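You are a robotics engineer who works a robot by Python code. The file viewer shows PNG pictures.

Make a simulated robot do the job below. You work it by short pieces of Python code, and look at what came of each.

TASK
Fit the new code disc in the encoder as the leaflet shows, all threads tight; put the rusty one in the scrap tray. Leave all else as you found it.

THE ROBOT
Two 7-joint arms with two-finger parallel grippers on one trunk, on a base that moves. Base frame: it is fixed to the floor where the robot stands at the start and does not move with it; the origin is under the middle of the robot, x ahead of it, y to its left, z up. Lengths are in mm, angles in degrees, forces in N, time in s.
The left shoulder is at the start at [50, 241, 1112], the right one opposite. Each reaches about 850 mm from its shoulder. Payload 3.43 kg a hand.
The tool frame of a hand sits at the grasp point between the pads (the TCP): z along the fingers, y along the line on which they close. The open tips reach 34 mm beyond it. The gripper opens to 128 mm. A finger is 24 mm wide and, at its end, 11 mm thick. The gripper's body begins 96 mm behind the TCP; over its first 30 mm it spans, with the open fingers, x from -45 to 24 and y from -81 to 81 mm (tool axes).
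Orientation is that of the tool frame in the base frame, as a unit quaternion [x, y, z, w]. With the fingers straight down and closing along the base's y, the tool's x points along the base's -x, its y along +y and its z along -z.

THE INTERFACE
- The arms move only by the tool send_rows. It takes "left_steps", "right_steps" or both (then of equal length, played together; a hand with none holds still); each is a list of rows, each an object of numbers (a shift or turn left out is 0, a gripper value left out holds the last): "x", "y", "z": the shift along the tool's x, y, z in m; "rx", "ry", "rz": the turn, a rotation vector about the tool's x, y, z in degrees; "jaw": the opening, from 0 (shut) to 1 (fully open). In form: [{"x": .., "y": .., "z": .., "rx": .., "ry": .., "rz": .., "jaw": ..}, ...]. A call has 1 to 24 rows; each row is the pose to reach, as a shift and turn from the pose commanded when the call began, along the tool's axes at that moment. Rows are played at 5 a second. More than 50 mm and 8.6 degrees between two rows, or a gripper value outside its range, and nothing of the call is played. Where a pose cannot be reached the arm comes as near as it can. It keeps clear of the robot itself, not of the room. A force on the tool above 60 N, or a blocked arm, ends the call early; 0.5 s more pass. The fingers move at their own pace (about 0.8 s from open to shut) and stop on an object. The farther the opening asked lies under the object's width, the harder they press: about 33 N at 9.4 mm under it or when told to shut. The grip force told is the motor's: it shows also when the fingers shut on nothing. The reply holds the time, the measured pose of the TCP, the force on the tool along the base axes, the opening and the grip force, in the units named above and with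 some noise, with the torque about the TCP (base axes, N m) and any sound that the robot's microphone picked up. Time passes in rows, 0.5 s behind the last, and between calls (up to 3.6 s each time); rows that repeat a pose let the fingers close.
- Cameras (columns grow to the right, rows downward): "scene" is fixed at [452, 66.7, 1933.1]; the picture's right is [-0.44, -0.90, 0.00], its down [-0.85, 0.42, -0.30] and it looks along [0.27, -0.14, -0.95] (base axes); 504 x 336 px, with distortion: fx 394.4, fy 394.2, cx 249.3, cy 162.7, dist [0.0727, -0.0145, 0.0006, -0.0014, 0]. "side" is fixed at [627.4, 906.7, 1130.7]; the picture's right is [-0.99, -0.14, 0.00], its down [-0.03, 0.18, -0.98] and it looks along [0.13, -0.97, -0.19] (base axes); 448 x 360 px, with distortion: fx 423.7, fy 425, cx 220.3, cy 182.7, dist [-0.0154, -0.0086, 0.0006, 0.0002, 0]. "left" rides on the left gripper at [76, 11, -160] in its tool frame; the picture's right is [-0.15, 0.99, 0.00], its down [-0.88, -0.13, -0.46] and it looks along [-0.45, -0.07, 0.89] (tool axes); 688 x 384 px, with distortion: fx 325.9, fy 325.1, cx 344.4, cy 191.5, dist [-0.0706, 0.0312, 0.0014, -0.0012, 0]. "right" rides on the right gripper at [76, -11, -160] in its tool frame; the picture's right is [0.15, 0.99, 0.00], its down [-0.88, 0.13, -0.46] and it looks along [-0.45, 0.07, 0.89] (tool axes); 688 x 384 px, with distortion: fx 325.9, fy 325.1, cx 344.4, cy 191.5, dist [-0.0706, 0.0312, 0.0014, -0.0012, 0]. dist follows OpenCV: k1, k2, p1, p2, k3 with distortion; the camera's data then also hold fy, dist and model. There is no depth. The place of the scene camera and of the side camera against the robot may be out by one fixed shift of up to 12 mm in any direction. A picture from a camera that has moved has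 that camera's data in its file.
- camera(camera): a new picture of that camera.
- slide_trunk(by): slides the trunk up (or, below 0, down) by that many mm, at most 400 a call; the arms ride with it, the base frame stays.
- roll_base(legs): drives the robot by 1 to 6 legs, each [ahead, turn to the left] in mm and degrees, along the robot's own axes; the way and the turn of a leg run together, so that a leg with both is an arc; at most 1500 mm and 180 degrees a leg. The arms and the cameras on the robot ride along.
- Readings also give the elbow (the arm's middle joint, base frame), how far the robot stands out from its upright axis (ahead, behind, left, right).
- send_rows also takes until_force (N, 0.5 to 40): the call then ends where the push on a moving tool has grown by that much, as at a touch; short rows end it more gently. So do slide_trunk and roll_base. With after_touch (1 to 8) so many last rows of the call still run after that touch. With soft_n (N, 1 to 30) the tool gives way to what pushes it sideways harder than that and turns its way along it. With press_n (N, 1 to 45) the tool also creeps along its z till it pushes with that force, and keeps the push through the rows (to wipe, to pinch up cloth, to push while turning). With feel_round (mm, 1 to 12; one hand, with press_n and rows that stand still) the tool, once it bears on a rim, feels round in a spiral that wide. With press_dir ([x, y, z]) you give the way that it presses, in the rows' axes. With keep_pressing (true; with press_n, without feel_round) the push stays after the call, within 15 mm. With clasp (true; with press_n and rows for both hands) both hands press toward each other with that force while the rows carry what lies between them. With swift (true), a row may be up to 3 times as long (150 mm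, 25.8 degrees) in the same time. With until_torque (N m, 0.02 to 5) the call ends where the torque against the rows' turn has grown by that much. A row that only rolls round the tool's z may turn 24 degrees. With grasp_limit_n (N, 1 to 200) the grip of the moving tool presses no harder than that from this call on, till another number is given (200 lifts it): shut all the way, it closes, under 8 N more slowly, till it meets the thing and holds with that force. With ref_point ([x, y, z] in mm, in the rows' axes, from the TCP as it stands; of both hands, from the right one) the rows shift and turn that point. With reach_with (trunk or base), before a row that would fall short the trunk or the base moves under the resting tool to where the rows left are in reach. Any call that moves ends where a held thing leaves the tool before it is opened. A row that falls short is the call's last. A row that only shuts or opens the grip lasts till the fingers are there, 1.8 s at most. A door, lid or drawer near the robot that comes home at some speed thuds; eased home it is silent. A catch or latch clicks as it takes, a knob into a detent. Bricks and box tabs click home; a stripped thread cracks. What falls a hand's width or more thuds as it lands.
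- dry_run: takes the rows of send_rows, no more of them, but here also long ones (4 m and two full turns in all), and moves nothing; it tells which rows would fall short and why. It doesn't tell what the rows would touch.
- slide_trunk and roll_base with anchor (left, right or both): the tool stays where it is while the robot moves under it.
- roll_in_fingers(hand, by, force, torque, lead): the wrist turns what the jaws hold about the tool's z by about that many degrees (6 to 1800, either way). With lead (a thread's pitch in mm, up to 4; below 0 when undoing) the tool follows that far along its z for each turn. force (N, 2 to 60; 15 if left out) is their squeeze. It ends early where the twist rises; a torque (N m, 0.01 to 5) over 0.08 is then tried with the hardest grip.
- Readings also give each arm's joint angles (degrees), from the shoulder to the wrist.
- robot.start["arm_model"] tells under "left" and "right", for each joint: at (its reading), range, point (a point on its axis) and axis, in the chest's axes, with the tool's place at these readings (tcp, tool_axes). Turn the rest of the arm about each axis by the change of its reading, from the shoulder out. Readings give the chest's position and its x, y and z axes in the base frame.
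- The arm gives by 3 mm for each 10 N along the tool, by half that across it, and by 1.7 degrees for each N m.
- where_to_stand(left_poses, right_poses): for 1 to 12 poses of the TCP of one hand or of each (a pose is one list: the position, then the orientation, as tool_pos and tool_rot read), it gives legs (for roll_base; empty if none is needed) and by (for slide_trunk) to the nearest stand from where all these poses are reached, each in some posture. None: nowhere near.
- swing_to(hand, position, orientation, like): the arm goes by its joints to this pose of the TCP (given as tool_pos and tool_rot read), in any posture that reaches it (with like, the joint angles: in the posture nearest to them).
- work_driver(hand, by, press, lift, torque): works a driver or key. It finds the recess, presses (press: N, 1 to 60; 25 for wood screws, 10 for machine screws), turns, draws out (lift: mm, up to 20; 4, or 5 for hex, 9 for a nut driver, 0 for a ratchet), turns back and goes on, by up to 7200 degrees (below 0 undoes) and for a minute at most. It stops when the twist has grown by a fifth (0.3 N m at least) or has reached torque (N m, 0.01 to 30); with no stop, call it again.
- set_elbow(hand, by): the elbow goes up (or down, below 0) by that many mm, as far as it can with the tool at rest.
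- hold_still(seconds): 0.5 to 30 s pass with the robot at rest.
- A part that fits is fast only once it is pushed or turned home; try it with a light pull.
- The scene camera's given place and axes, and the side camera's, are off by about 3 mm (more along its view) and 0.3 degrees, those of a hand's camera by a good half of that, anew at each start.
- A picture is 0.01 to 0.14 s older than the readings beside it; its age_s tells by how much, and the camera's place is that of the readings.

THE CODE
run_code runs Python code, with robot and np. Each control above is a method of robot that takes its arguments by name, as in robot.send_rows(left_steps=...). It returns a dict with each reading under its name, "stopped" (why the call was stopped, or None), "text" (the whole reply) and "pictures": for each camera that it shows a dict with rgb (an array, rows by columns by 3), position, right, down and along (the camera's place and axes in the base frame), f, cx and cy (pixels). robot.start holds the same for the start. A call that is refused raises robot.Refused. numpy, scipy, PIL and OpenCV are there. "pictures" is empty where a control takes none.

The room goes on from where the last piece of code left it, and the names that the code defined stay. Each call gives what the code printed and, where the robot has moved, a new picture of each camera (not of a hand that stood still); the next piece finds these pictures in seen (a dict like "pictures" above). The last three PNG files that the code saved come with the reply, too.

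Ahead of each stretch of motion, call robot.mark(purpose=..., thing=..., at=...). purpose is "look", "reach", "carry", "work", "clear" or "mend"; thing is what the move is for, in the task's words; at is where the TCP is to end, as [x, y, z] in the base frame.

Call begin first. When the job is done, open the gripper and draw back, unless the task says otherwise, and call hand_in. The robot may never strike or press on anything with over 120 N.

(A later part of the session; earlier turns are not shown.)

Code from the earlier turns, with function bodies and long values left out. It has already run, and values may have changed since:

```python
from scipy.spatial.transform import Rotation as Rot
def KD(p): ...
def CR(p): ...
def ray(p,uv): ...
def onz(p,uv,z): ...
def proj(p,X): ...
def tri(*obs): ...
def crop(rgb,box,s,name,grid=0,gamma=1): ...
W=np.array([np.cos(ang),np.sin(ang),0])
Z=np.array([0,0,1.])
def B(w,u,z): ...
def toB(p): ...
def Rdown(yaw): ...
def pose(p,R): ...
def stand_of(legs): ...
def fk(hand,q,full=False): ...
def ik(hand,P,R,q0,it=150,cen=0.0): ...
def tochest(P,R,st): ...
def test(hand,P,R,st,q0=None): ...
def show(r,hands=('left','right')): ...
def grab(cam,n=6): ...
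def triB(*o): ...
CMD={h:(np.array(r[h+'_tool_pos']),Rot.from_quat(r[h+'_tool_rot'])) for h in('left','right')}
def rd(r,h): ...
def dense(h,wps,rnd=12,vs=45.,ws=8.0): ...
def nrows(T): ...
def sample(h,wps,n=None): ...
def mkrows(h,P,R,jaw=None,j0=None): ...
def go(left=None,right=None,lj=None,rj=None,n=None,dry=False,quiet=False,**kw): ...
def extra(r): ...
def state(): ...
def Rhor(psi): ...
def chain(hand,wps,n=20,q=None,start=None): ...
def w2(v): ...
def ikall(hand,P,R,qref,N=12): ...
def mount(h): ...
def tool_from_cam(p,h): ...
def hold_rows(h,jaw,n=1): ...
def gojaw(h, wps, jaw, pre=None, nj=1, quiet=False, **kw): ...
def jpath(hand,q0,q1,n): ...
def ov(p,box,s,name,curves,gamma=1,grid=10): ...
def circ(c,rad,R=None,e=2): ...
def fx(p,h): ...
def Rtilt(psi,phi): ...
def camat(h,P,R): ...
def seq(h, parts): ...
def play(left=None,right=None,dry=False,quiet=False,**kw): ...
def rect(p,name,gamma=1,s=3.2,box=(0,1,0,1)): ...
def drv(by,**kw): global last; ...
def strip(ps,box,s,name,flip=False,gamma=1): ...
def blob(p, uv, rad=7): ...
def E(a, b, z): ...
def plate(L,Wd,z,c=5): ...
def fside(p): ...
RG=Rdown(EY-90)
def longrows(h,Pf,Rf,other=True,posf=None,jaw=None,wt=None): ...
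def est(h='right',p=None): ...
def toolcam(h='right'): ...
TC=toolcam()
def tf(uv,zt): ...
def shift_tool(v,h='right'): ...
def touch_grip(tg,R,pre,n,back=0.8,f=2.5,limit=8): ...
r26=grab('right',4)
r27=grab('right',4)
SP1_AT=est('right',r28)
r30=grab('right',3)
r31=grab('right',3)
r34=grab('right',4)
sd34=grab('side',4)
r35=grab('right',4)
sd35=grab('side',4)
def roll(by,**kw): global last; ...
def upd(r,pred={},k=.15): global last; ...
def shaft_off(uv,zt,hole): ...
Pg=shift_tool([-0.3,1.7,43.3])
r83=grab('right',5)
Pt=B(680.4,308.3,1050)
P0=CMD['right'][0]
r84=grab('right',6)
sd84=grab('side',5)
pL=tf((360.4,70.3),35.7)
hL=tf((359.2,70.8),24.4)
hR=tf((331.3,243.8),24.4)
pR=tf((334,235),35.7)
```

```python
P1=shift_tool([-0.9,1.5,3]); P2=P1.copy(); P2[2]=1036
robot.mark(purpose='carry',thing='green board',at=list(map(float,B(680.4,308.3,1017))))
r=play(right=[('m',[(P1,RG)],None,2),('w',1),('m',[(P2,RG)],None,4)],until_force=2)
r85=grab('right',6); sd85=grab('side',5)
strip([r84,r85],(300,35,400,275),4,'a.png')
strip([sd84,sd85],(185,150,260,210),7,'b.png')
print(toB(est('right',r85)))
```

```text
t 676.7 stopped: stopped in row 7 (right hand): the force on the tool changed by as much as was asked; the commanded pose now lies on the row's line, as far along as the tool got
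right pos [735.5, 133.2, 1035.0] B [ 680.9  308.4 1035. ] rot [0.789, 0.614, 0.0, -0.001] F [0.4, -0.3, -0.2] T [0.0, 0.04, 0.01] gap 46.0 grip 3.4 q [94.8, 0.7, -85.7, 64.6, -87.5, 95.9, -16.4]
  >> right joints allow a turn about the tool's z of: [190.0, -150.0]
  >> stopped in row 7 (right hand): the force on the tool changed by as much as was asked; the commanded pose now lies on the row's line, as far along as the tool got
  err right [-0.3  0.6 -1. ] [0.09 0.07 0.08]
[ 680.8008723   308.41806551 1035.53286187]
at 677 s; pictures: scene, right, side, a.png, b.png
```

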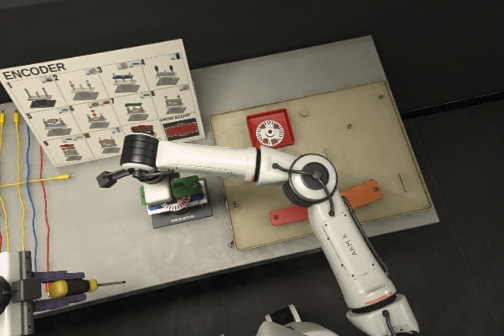

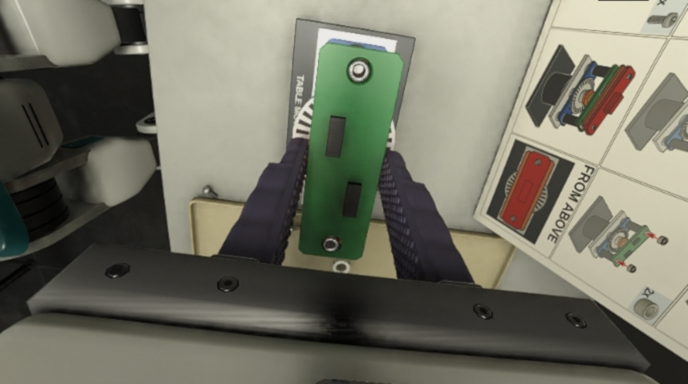

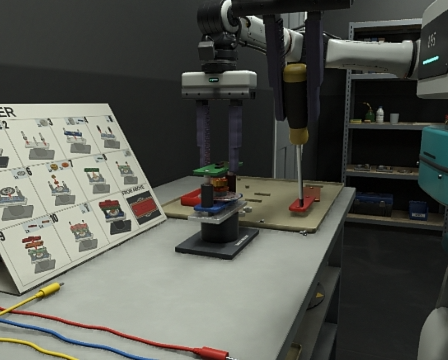

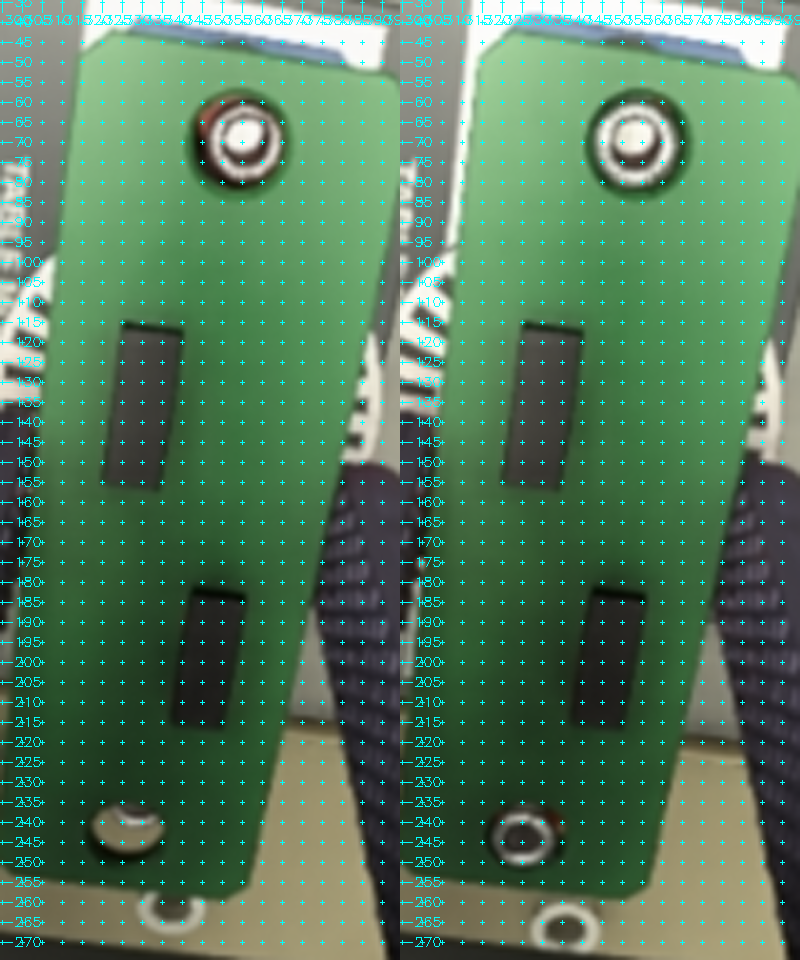

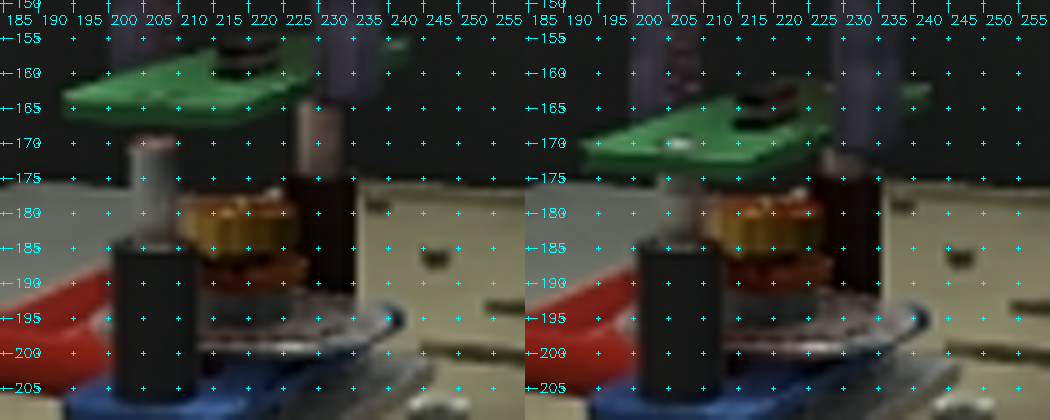

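```python
P2=CMD['right'][0].copy(); P2[2]=1016.6; P2-=W*0.3
r=play(right=[('m',[(P2,RG)],None,4)],until_force=4)
r86=grab('right',6); sd86=grab('side',5)
strip([r34,r86],(300,35,400,275),4,'a.png')
strip([sd34,sd86],(185,150,260,210),7,'b.png')
print(toB(est('right',r86)))
```

```text
t 678.0 stopped: None
right pos [737.0, 134.3, 1018.1] B [ 682.1  309.8 1018.1] rot [0.789, 0.614, 0.001, -0.001] F [-1.5, 1.1, -0.3] T [0.02, 0.03, 0.0] gap 46.0 grip 3.7 q [93.1, 1.0, -86.7, 65.3, -88.5, 94.3, -16.1]
  >> right joints allow a turn about the tool's z of: [190.0, -150.0]
  err right [1.2 2.  1.5] [ 0.16 -0.02  0.08]
[ 681.16937847  309.5856853  1017.55794418]
at 678 s; pictures: scene, right, side, a.png, b.png
```

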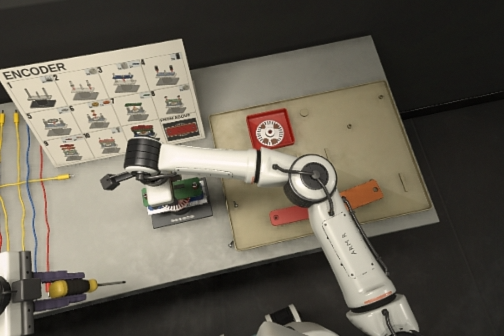

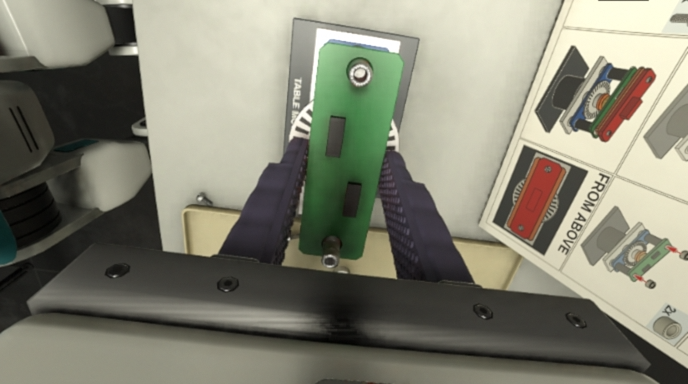

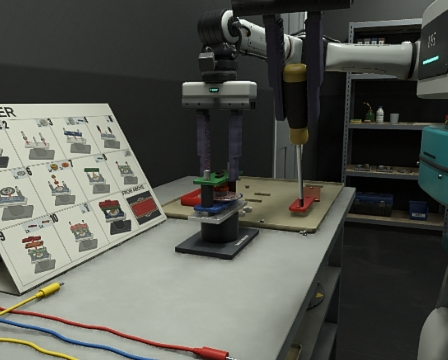

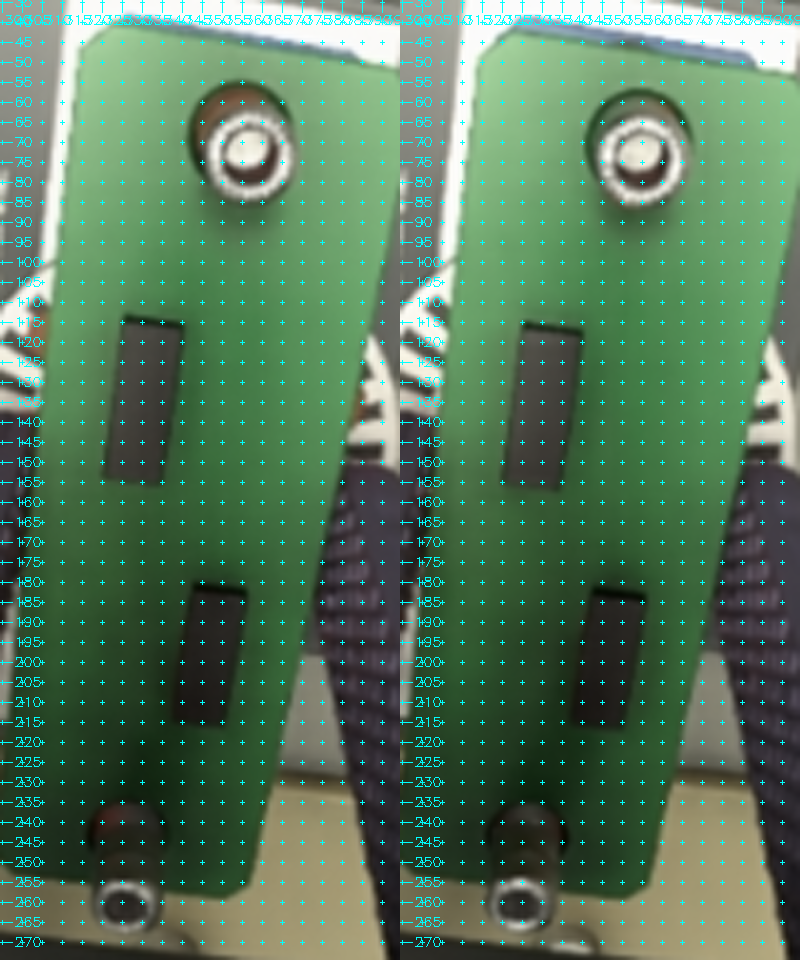

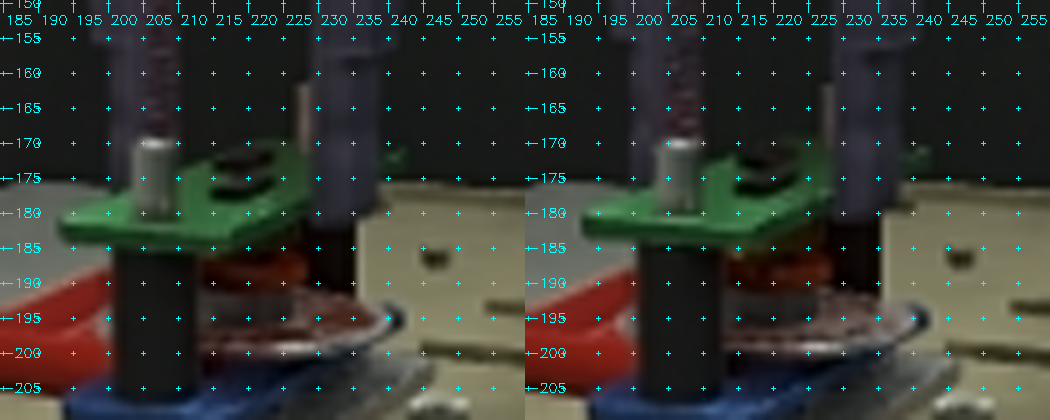

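```python
P0=CMD['right'][0].copy(); P0[2]-=0.8
robot.mark(purpose='clear',thing='green board',at=list(map(float,P0+Z*42)))
r=play(right=[('m',[(P0,RG)],None,1),('j',58),('w',1)],quiet=True)
robot.mark(purpose='reach',thing='grey spacer',at=list(map(float,SP1_AT)))
r=play(right=[('m',[(P0+Z*42,RG,.6)],58),('m',[(B(695,190,1050),RG,.9),(B(705.2,120,960),RG,.9),(B(705.2,114.4,930),RG,.6)],36),('w',1)],grasp_limit_n=8)
r87=grab('right',5); sd87=grab('side',5)
crop(r87['rgb'],(290,90,400,230),6,'a.png',5)
strip([sd34,sd87],(185,150,260,210),7,'b.png')
print(toB(est('right',r87)))
```

```text
t 682.2 stopped: None
right pos [713.3, -60.9, 932.5] B [706.6 114.7 932.5] rot [0.789, 0.614, -0.002, 0.002] F [0.3, -0.3, 0.7] T [-0.02, 0.02, 0.01] gap 39.8 grip 0.0 q [84.1, 33.9, -89.5, 90.3, -95.2, 87.5, -24.1]
  >> right joints allow a turn about the tool's z of: [200.0, -140.0]
  err right [1.4 0.3 2.5] [-0.32  0.04  0.08]
[705.95958876 115.66533255 932.7910405 ]
at 682 s; pictures: scene, right, side, a.png, b.png
```

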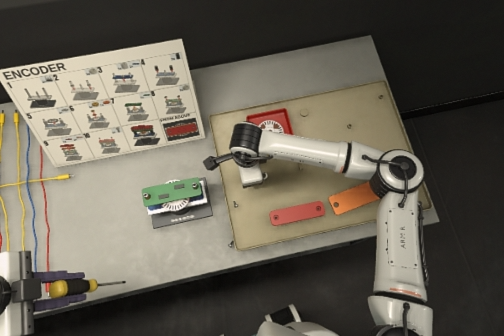

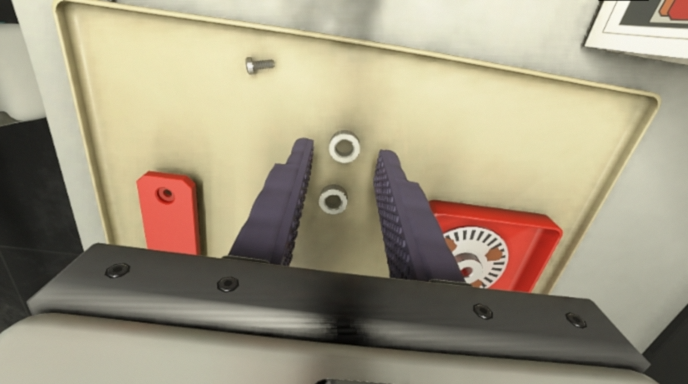

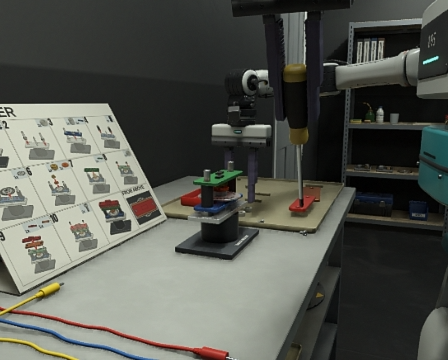

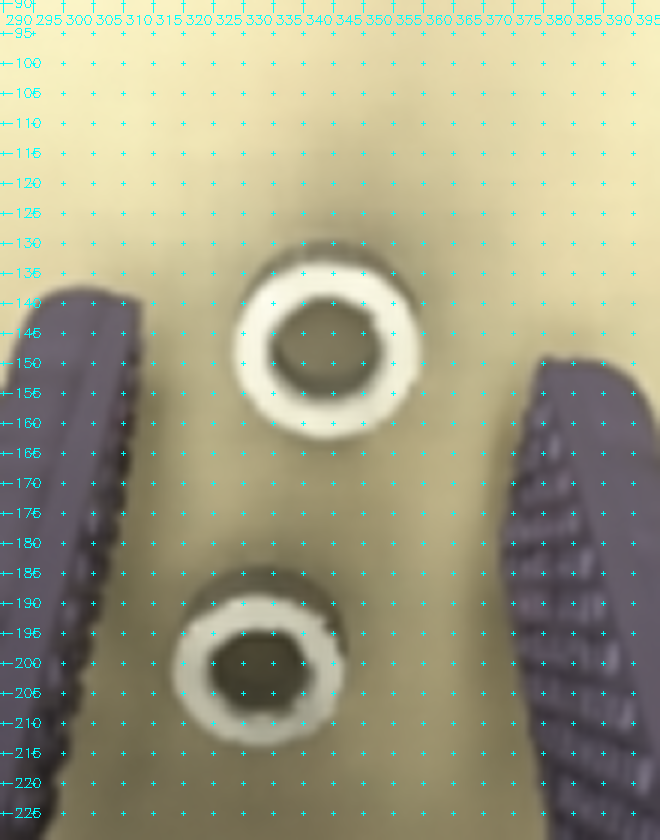

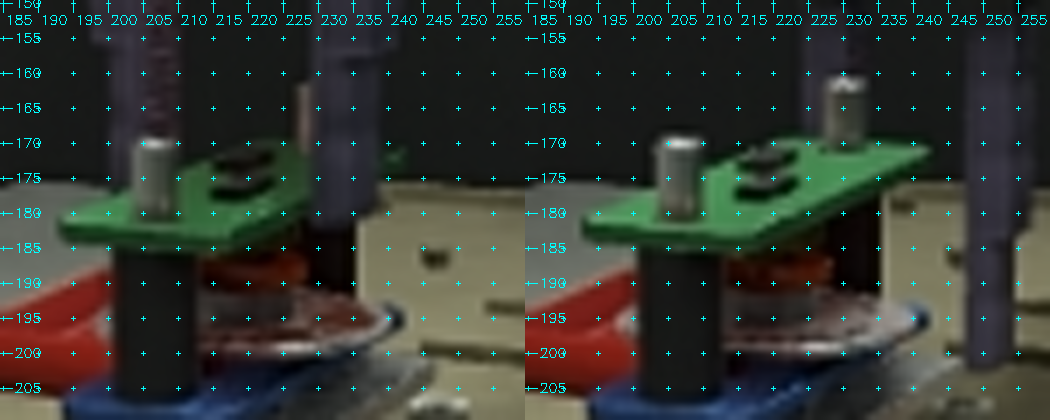

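```python
s=tf((344,147.7),58); ref=tf((343.8,165.6),23.7); print(s.round(1),ref.round(1), tf((332.6,201.2),58).round(1))
SP2m=toB(est('right',r87)+RG.apply(tf((332.6,201.2),58))); print(SP2m)
Pg=shift_tool([s[0]-ref[0],s[1]-ref[1],0]); Pg[2]=898.6
print(toB(Pg),toB(CMD['right'][0]))
robot.mark(purpose='reach',thing='grey spacer',at=list(map(float,Pg)))
r=play(right=[('m',[(Pg,RG,.35)],34),('w',1),('j',0),('w',2)],grasp_limit_n=8)
r88=grab('right',5)
strip([r27,r88],(310,130,380,200),7,'a.png')
print(toB(est('right',r88)))
```

```text
[-0.1  0.1 58. ] [ 0.5 -0.1 23.7] [-44.1  -2.2  58. ]
[703.57329834  71.61945421 874.7910405 ]
[705.81159617 113.87197334 898.6       ] [705.63375882 114.49161465 930.75      ]
t 685.1 stopped: None
right pos [711.1, -61.0, 900.2] B [704.5 114.1 900.2] rot [0.79, 0.613, 0.002, 0.0] F [1.1, -0.6, -0.6] T [0.02, 0.03, -0.01] gap 21.3 grip 7.4 q [80.8, 33.9, -90.8, 89.4, -97.7, 83.8, -24.5]
  >> right joints allow a turn about the tool's z of: [200.0, -140.0]
  err right [-1.3  0.2  1.6] [ 0.14 -0.18 -0.08]
[704.44719582 114.57798232 899.24645445]
at 685 s; pictures: scene, right, side, a.png
```

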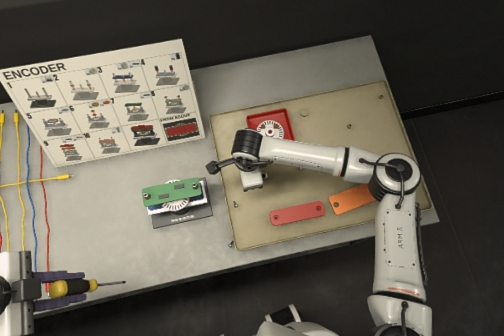

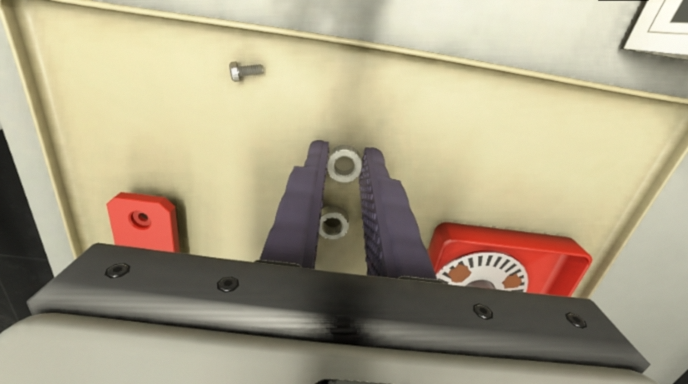

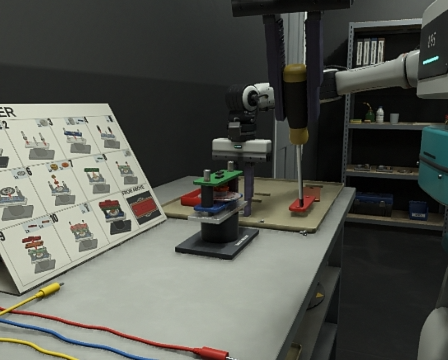

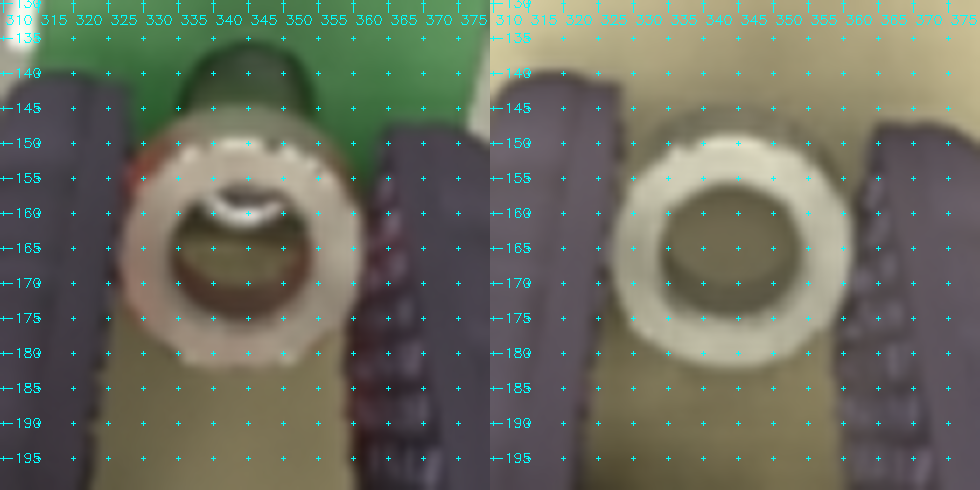

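```python
PL=B(680.8,364.6,0); PR=B(680.2,248.8,0)
print('r27',toB(tool_from_cam(r27,'right')[0]).round(1),'r31',toB(tool_from_cam(r31,'right')[0]).round(1),'r26',toB(tool_from_cam(r26,'right')[0]).round(1),'r30',toB(tool_from_cam(r30,'right')[0]).round(1))
robot.mark(purpose='carry',thing='grey spacer',at=list(map(float,PL+Z*1027)))
P0=CMD['right'][0]
r=play(right=[('m',[(P0+Z*30,RG,.6),(B(698,160,1040),RG,.9),(B(688,230,1070),RG,.9),(PL+Z*1066,RG,.8),(PL+Z*1053,RG,.3)]),('w',2)])
r89=grab('right',6); sd89=grab('side',5)
strip([r27,r31,r89],(315,130,375,195),7,'a.png')
print(toB(est('right',r89)))
```

```text
r27 [ 679.1  250.6 1057.1] r31 [ 682.4  366.1 1060.1] r26 [ 680.2  251.  1026.7] r30 [ 679.3  365.9 1028.1]
t 688.0 stopped: None
right pos [749.1, 187.9, 1052.6] B [ 680.8  364.7 1052.6] rot [0.79, 0.612, 0.001, 0.0] F [0.0, 0.3, 0.3] T [0.0, 0.02, 0.0] gap 21.3 grip 7.2 q [96.6, -12.2, -84.5, 46.9, -88.1, 97.3, -21.0]
  >> right joints allow a turn about the tool's z of: [190.0, -150.0]
  err right [-0.   0.1 -0.4] [ 0.07 -0.09 -0.17]
[ 679.99206888  364.91065606 1051.85344457]
at 688 s; pictures: scene, right, side, a.png
```

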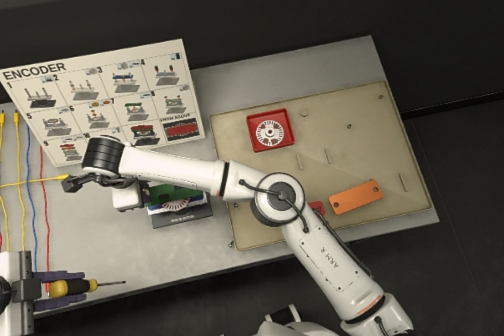

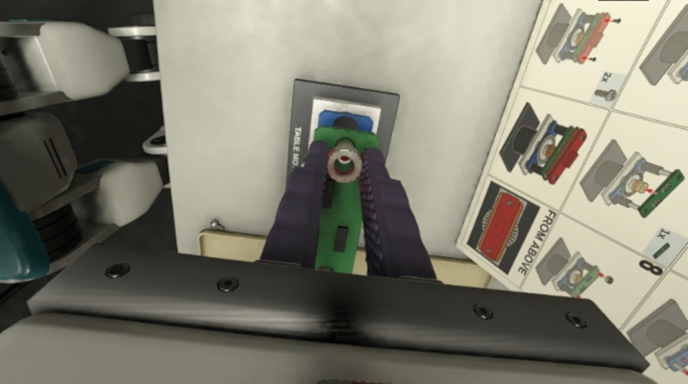

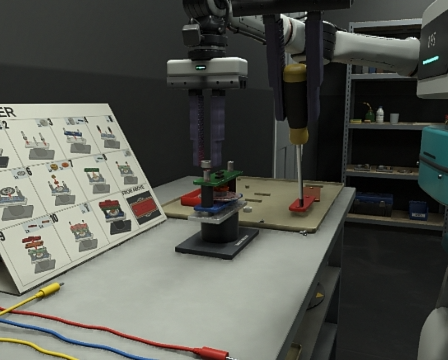

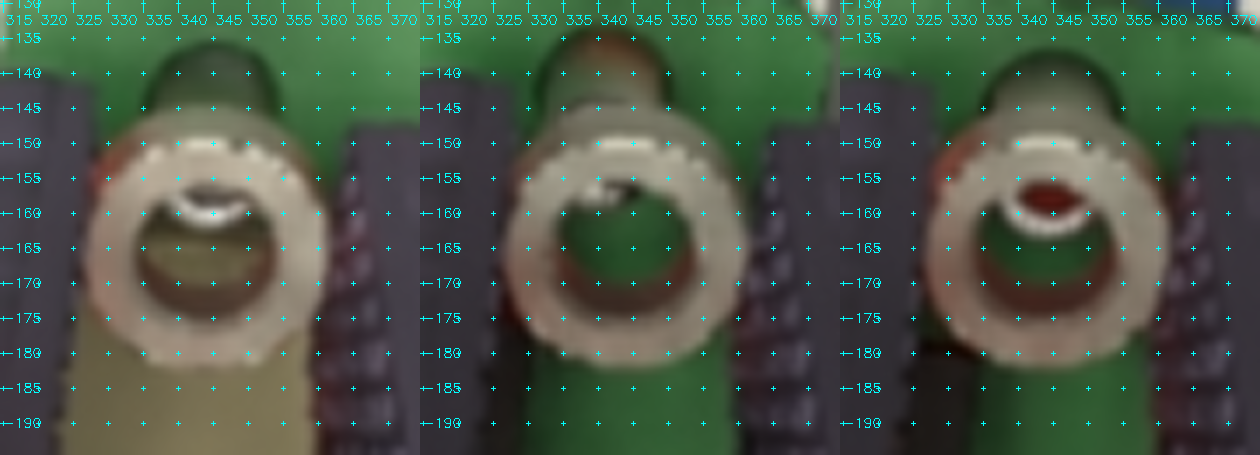

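```python
def tp(X): return proj(TC,X)
print(tp([[0.5,-0.1,38.3],[0.5-5,-0.1,38.3],[0.5,4.9,38.3],[0.5,-0.1,59.5],[0.5+6,-0.1,59.5]]).round(1))
ov(dict(TC,rgb=r89['rgb']),(322,130,368,186),16,'a.png',[circ([0.5,-0.1,38.3],5,Rot.identity()),circ([0.5,-0.1,59.5],6.5,Rot.identity()),circ([0.5,-0.1,23.7],6.5,Rot.identity()),circ([0.5,-0.1,23.7],11,Rot.identity())],grid=0)
```

```text
[[343.8 156.9]
 [342.7 164. ]
 [351.4 158. ]
 [343.9 146.1]
 [345.1 138.1]]
at 688 s; pictures: a.png
```

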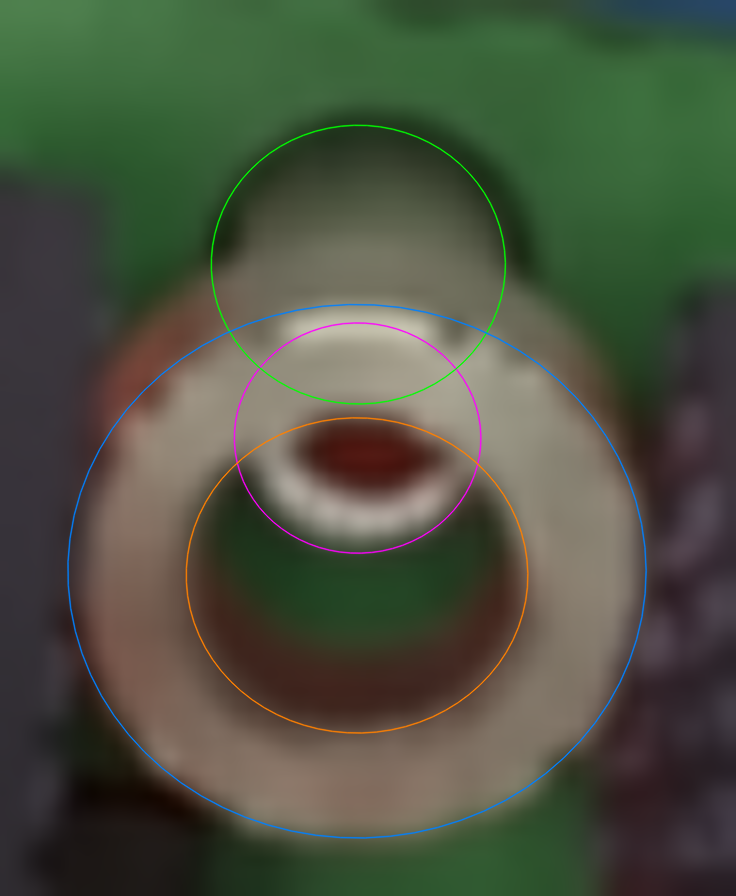

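```python
P1=shift_tool([0.5,0.3,2]); P2=P1.copy(); P2[2]=1026.6
r=play(right=[('m',[(P1,RG)],None,1),('m',[(P2,RG)],None,6)],until_force=3.5)
r90=grab('right',6); sd90=grab('side',5)
strip([r30,r90],(315,130,375,195),8,'a.png')
strip([sd89,sd90],(185,150,260,210),7,'b.png')
print(toB(est('right',r90)))
```

```text
t 689.5 stopped: stopped in row 5 (right hand): the force on the tool changed by as much as was asked; the commanded pose now lies on the row's line, as far along as the tool got
right pos [750.0, 188.3, 1045.2] B [ 681.5  365.3 1045.2] rot [0.79, 0.612, 0.001, 0.0] F [0.1, 0.0, -0.1] T [0.0, -0.03, -0.06] gap 21.3 grip 7.5 q [96.0, -12.3, -84.9, 46.8, -88.4, 96.6, -21.1]
  >> right joints allow a turn about the tool's z of: [190.0, -150.0]
  >> stopped in row 5 (right hand): the force on the tool changed by as much as was asked; the commanded pose now lies on the row's line, as far along as the tool got
  err right [ 0.4  0.2 18.6] [ 0.07 -0.09 -0.17]
[ 680.80624651  365.88910682 1045.35688101]
at 689 s; pictures: scene, right, side, a.png, b.png
```

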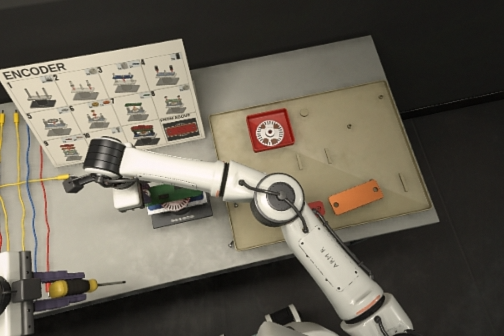

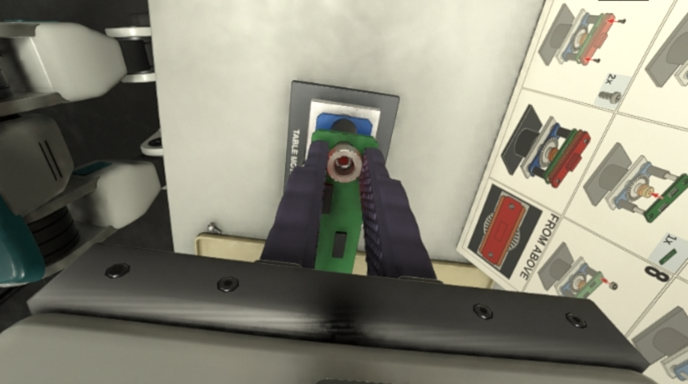

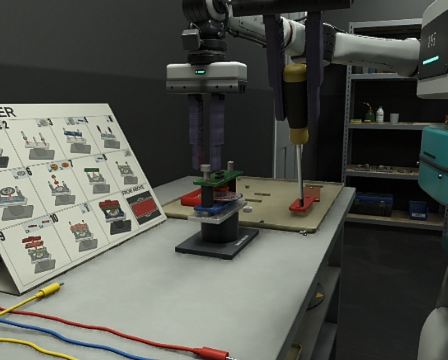

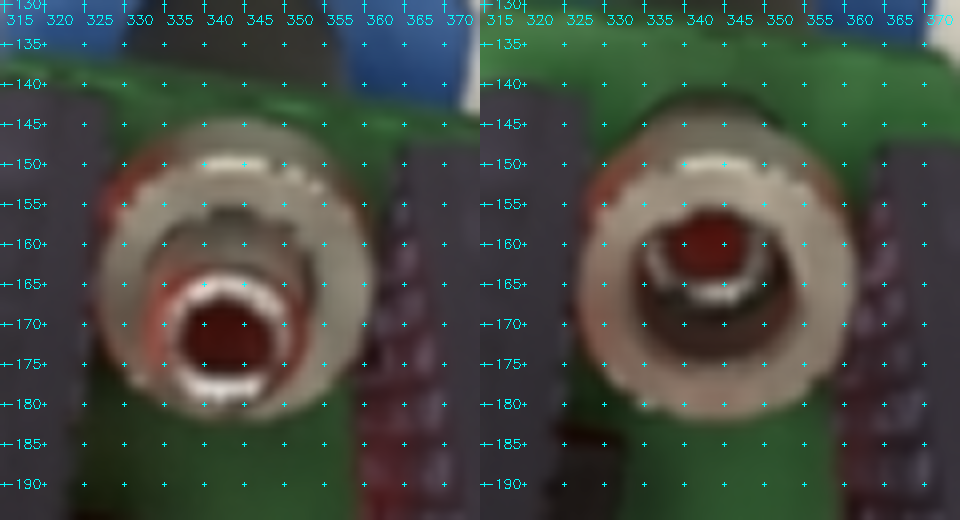

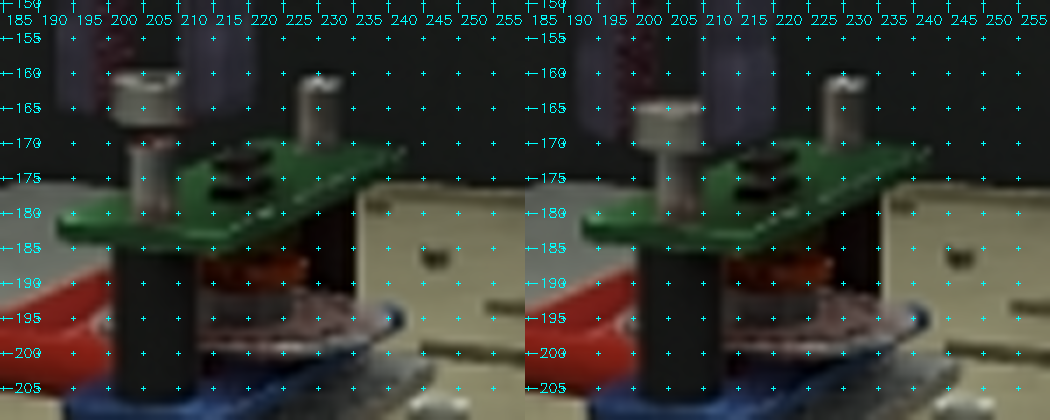

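```python
P1=shift_tool([0.4,-0.3,1]); P2=P1.copy(); P2[2]=1026.6
r=play(right=[('m',[(P1,RG)],None,1),('m',[(P2,RG)],None,5)],until_force=5)
r90=grab('right',6); sd90=grab('side',5)
strip([r30,r90],(315,130,375,195),8,'a.png')
strip([sd89,sd90],(185,150,260,210),7,'b.png')
print(toB(est('right',r90)))
```

```text
t 691.0 stopped: None
right pos [749.8, 189.5, 1027.0] B [ 681.   366.5 1027. ] rot [0.79, 0.614, 0.001, 0.0] F [-1.0, 0.9, 1.2] T [0.03, 0.0, -0.02] gap 21.3 grip 6.9 q [94.2, -11.9, -85.9, 47.8, -89.1, 95.0, -20.6]
  >> right joints allow a turn about the tool's z of: [190.0, -150.0]
  err right [0.3 0.9 0.4] [ 0.07 -0.09  0.01]
[ 681.22722426  366.51993857 1026.61829026]
at 691 s; pictures: scene, right, side, a.png, b.png
```

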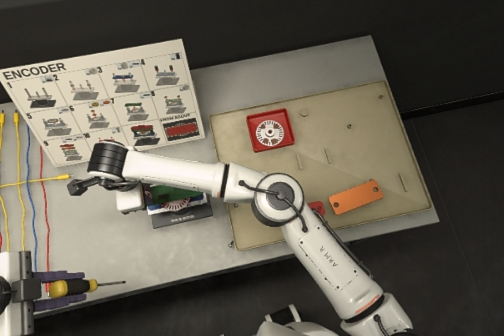

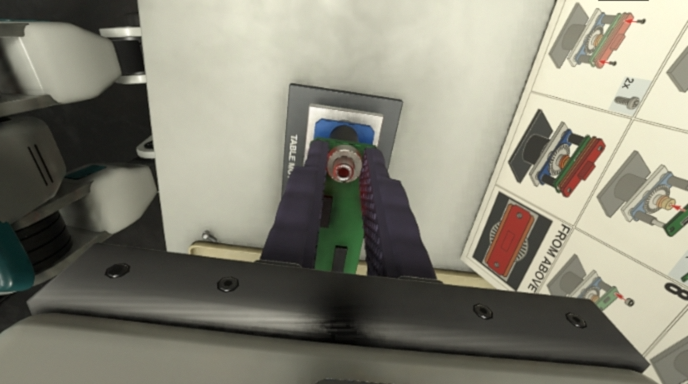

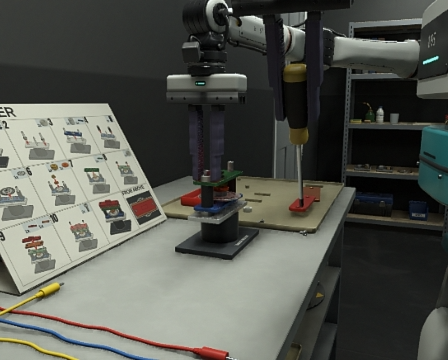

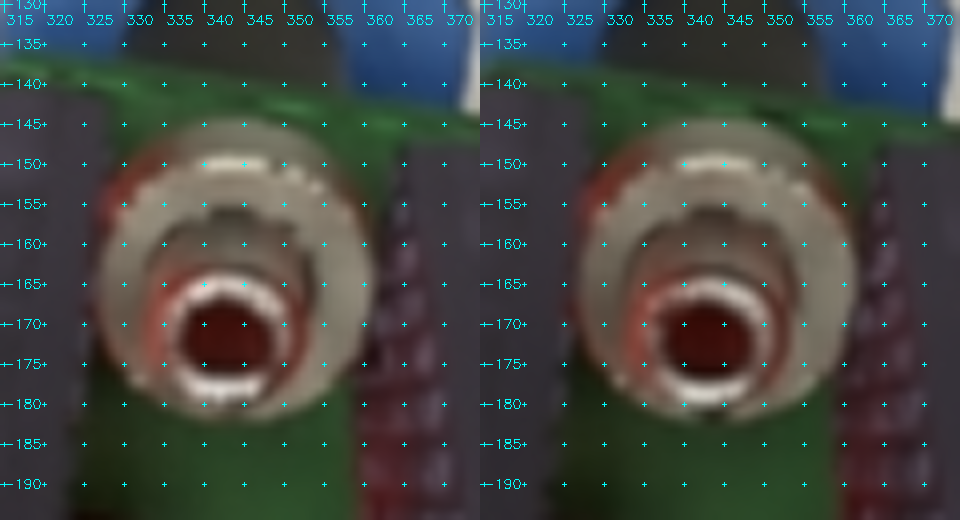

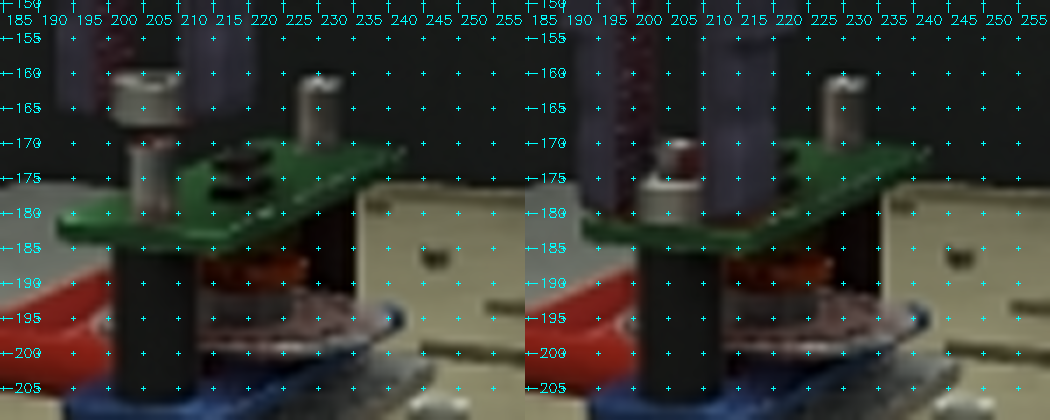

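```python
P0=CMD['right'][0].copy()
robot.mark(purpose='clear',thing='grey spacer',at=list(map(float,P0+Z*36)))
r=play(right=[('m',[(P0+Z*0.5,RG)],34,1),('w',1)],quiet=True)
robot.mark(purpose='reach',thing='second grey spacer',at=list(map(float,B(704,71,899))))
r=play(right=[('m',[(P0+Z*36,RG,.6),(B(688,215,1064),RG,.9),(B(702,100,980),RG,.9),(B(704,71,925),RG,.7)],34),('w',2)],grasp_limit_n=8)
r91=grab('right',5); sd91=grab('side',5)
crop(r91['rgb'],(310,120,380,190),9,'a.png',5)
print(toB(est('right',r91)))
```

```text
t 694.8 stopped: None
right pos [700.2, -102.6, 925.3] B [704.1  71.1 925.3] rot [0.789, 0.614, -0.002, 0.0] F [-0.3, -0.1, -1.0] T [0.01, 0.02, -0.02] gap 34.3 grip 0.2 q [82.2, 40.9, -88.4, 93.8, -96.1, 87.1, -27.6]
  >> right joints allow a turn about the tool's z of: [200.0, -140.0]
  err right [0.1 0.1 0.3] [-0.14  0.18  0.08]
[703.56711277  71.41758712 925.06891719]
at 695 s; pictures: scene, right, side, a.png
```

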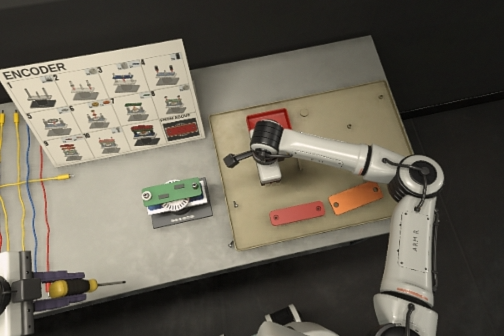

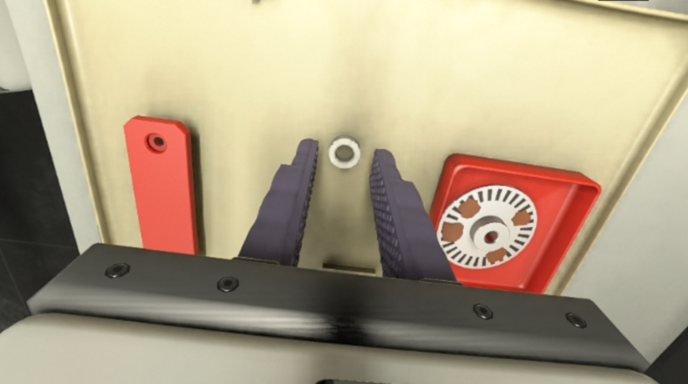

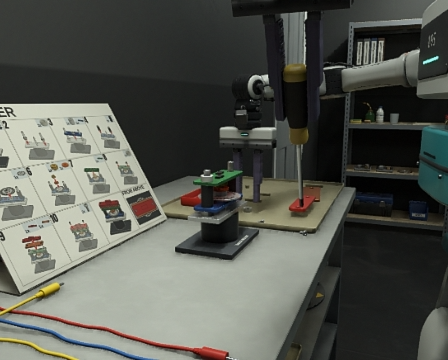

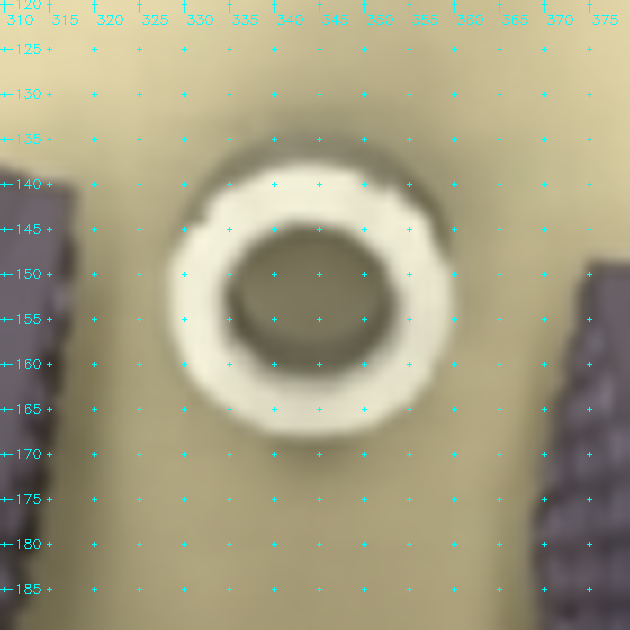

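```python
s=tf((344.1,153),50.7); print(s.round(1))
Pg=shift_tool([s[0]-ref[0],s[1]-ref[1],0]); Pg[2]=898.8
robot.mark(purpose='reach',thing='second grey spacer',at=list(map(float,Pg)))
r=play(right=[('m',[(Pg,RG,.3)],34),('w',1),('j',0),('w',2)],grasp_limit_n=8)
r92=grab('right',5)
strip([r88,r92],(310,130,380,200),7,'a.png')
print(toB(est('right',r92)))
```

```text
[-1.4  0.3 50.7]
t 697.5 stopped: None
right pos [698.7, -105.1, 899.3] B [703.3  68.3 899.3] rot [0.789, 0.614, -0.002, 0.001] F [0.2, 0.0, -0.5] T [-0.01, -0.03, -0.03] gap 21.2 grip 6.6 q [79.6, 40.9, -89.5, 92.9, -98.1, 84.3, -28.2]
  >> right joints allow a turn about the tool's z of: [200.0, -140.0]
  err right [-1.2 -0.9  0.5] [-0.23  0.11  0.08]
[702.97724203  68.16330343 898.92575031]
at 698 s; pictures: scene, right, side, a.png
```

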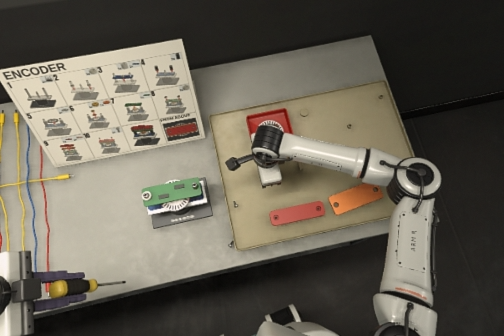

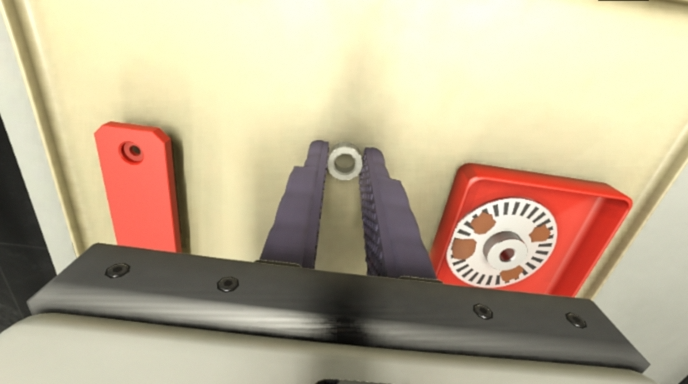

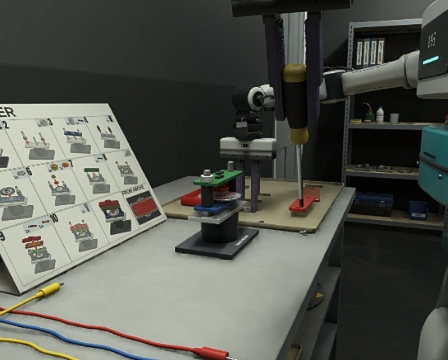

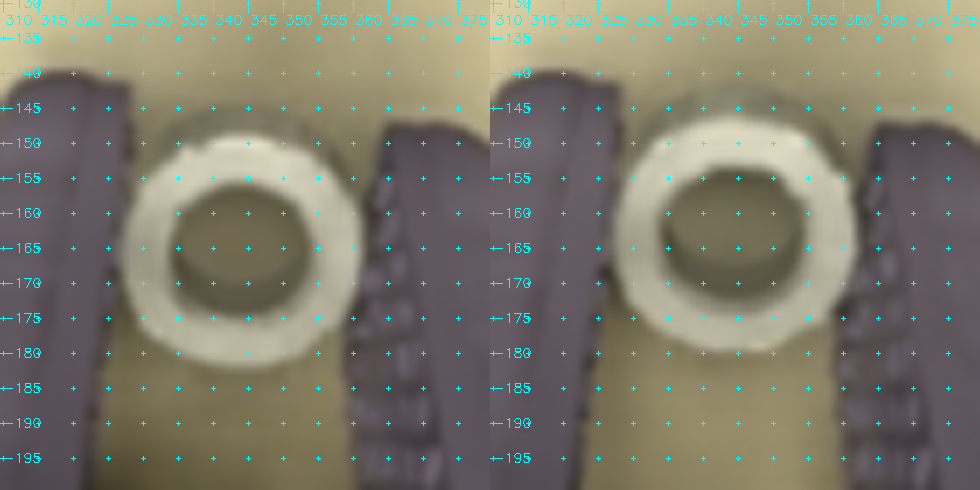

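```python
h2=tf((344.3,163.3),23.9); print(h2.round(1))
PRt=B(680.4,248.0,0)
robot.mark(purpose='carry',thing='second grey spacer',at=list(map(float,PRt+Z*1027)))
P0=CMD['right'][0]
r=play(right=[('m',[(P0+Z*30,RG,.6),(B(696,130,1035),RG,.9),(B(684,215,1066),RG,.8),(PRt+Z*1064,RG,.6),(PRt+Z*1052.5,RG,.3)]),('w',2)])
r93=grab('right',6)
Pe=est('right',r93); print(toB(Pe))
def ovsp(p,h,zt,name):
    I=Rot.identity()
    ov(dict(TC,rgb=p['rgb']),(322,128,368,184),16,name,[circ([h[0],h[1],zt-1014],4.7,I),circ([h[0],h[1],zt-992.7],7,I),circ(h,6.5,I),circ(h,11,I)],grid=0)
ovsp(r93,h2,Pe[2],'a.png')
```

```text
[ 1.9  0.  23.9]
t 700.0 stopped: None
right pos [718.7, 75.6, 1054.7] B [ 678.6  248.4 1054.7] rot [0.79, 0.613, -0.001, 0.001] F [0.2, 0.0, 0.3] T [0.0, 0.02, -0.02] gap 21.2 grip 6.6 q [96.0, 11.8, -83.7, 76.8, -85.9, 98.8, -14.9]
  >> right joints allow a turn about the tool's z of: [190.0, -150.0]
  err right [-1.8  0.4  2.2] [-0.16  0.02 -0.08]
[ 678.92508751  248.89768706 1054.54412592]
at 700 s; pictures: scene, right, side, a.png
```

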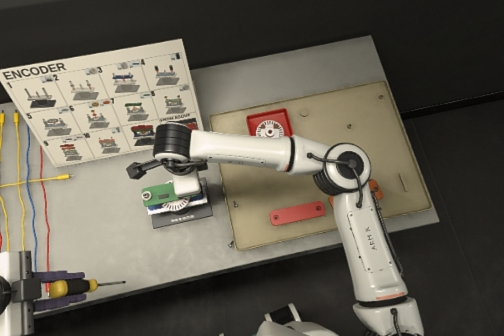

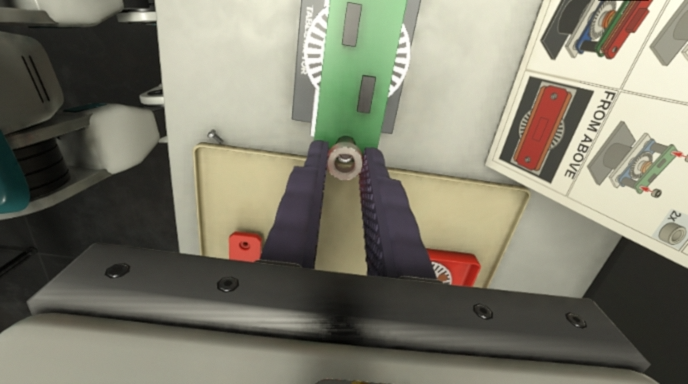

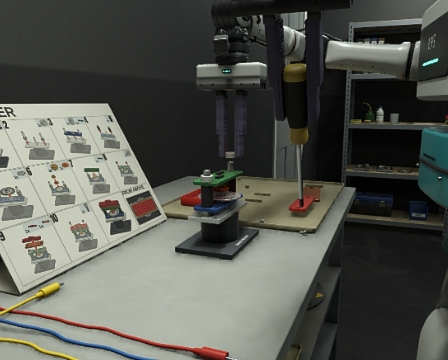

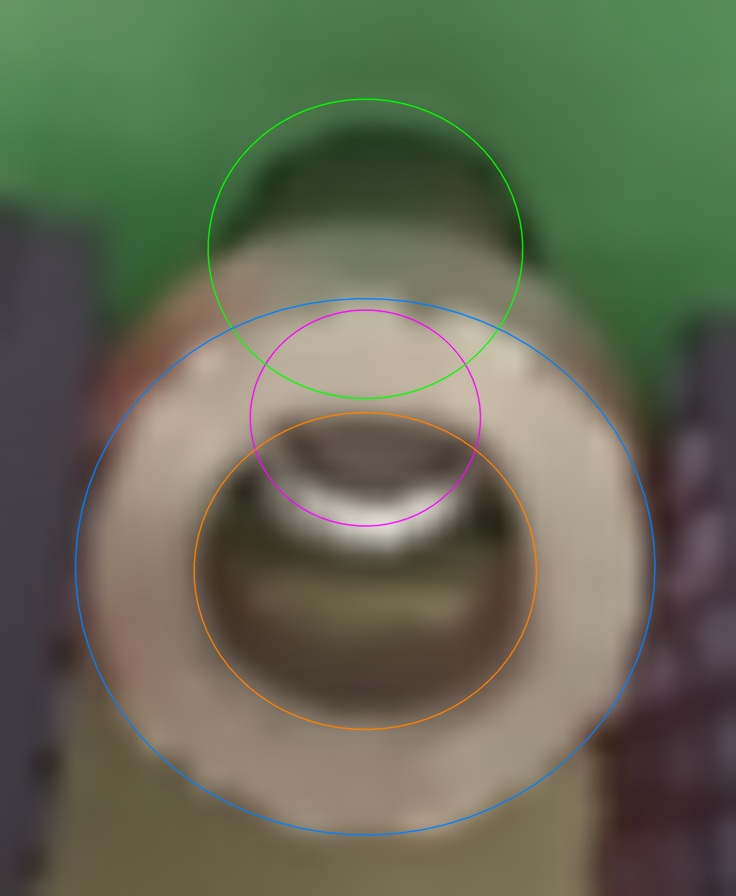

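```python
P1=shift_tool([-1.2,0.2,2]); P2=P1.copy(); P2[2]=1026.4
r=play(right=[('m',[(P1,RG)],None,1),('w',1),('m',[(P2,RG)],None,7)],until_force=5)
r94=grab('right',6); sd94=grab('side',5)
strip([r26,r94],(315,130,375,195),8,'a.png')
strip([sd90,sd94],(185,150,260,210),7,'b.png')
print(toB(est('right',r94)))
```

```text
t 702.2 stopped: None
right pos [720.4, 74.5, 1027.2] B [ 680.5  247.8 1027.2] rot [0.789, 0.614, -0.001, -0.001] F [-1.5, 0.8, 0.1] T [0.0, 0.08, 0.0] gap 21.2 grip 6.5 q [93.6, 12.4, -85.1, 77.7, -87.7, 96.4, -14.9]
  >> right joints allow a turn about the tool's z of: [190.0, -150.0]
  err right [0.5 0.8 0.8] [0.02 0.16 0.08]
[ 679.84901976  248.00449586 1027.62549603]
at 702 s; pictures: scene, right, side, a.png, b.png
```

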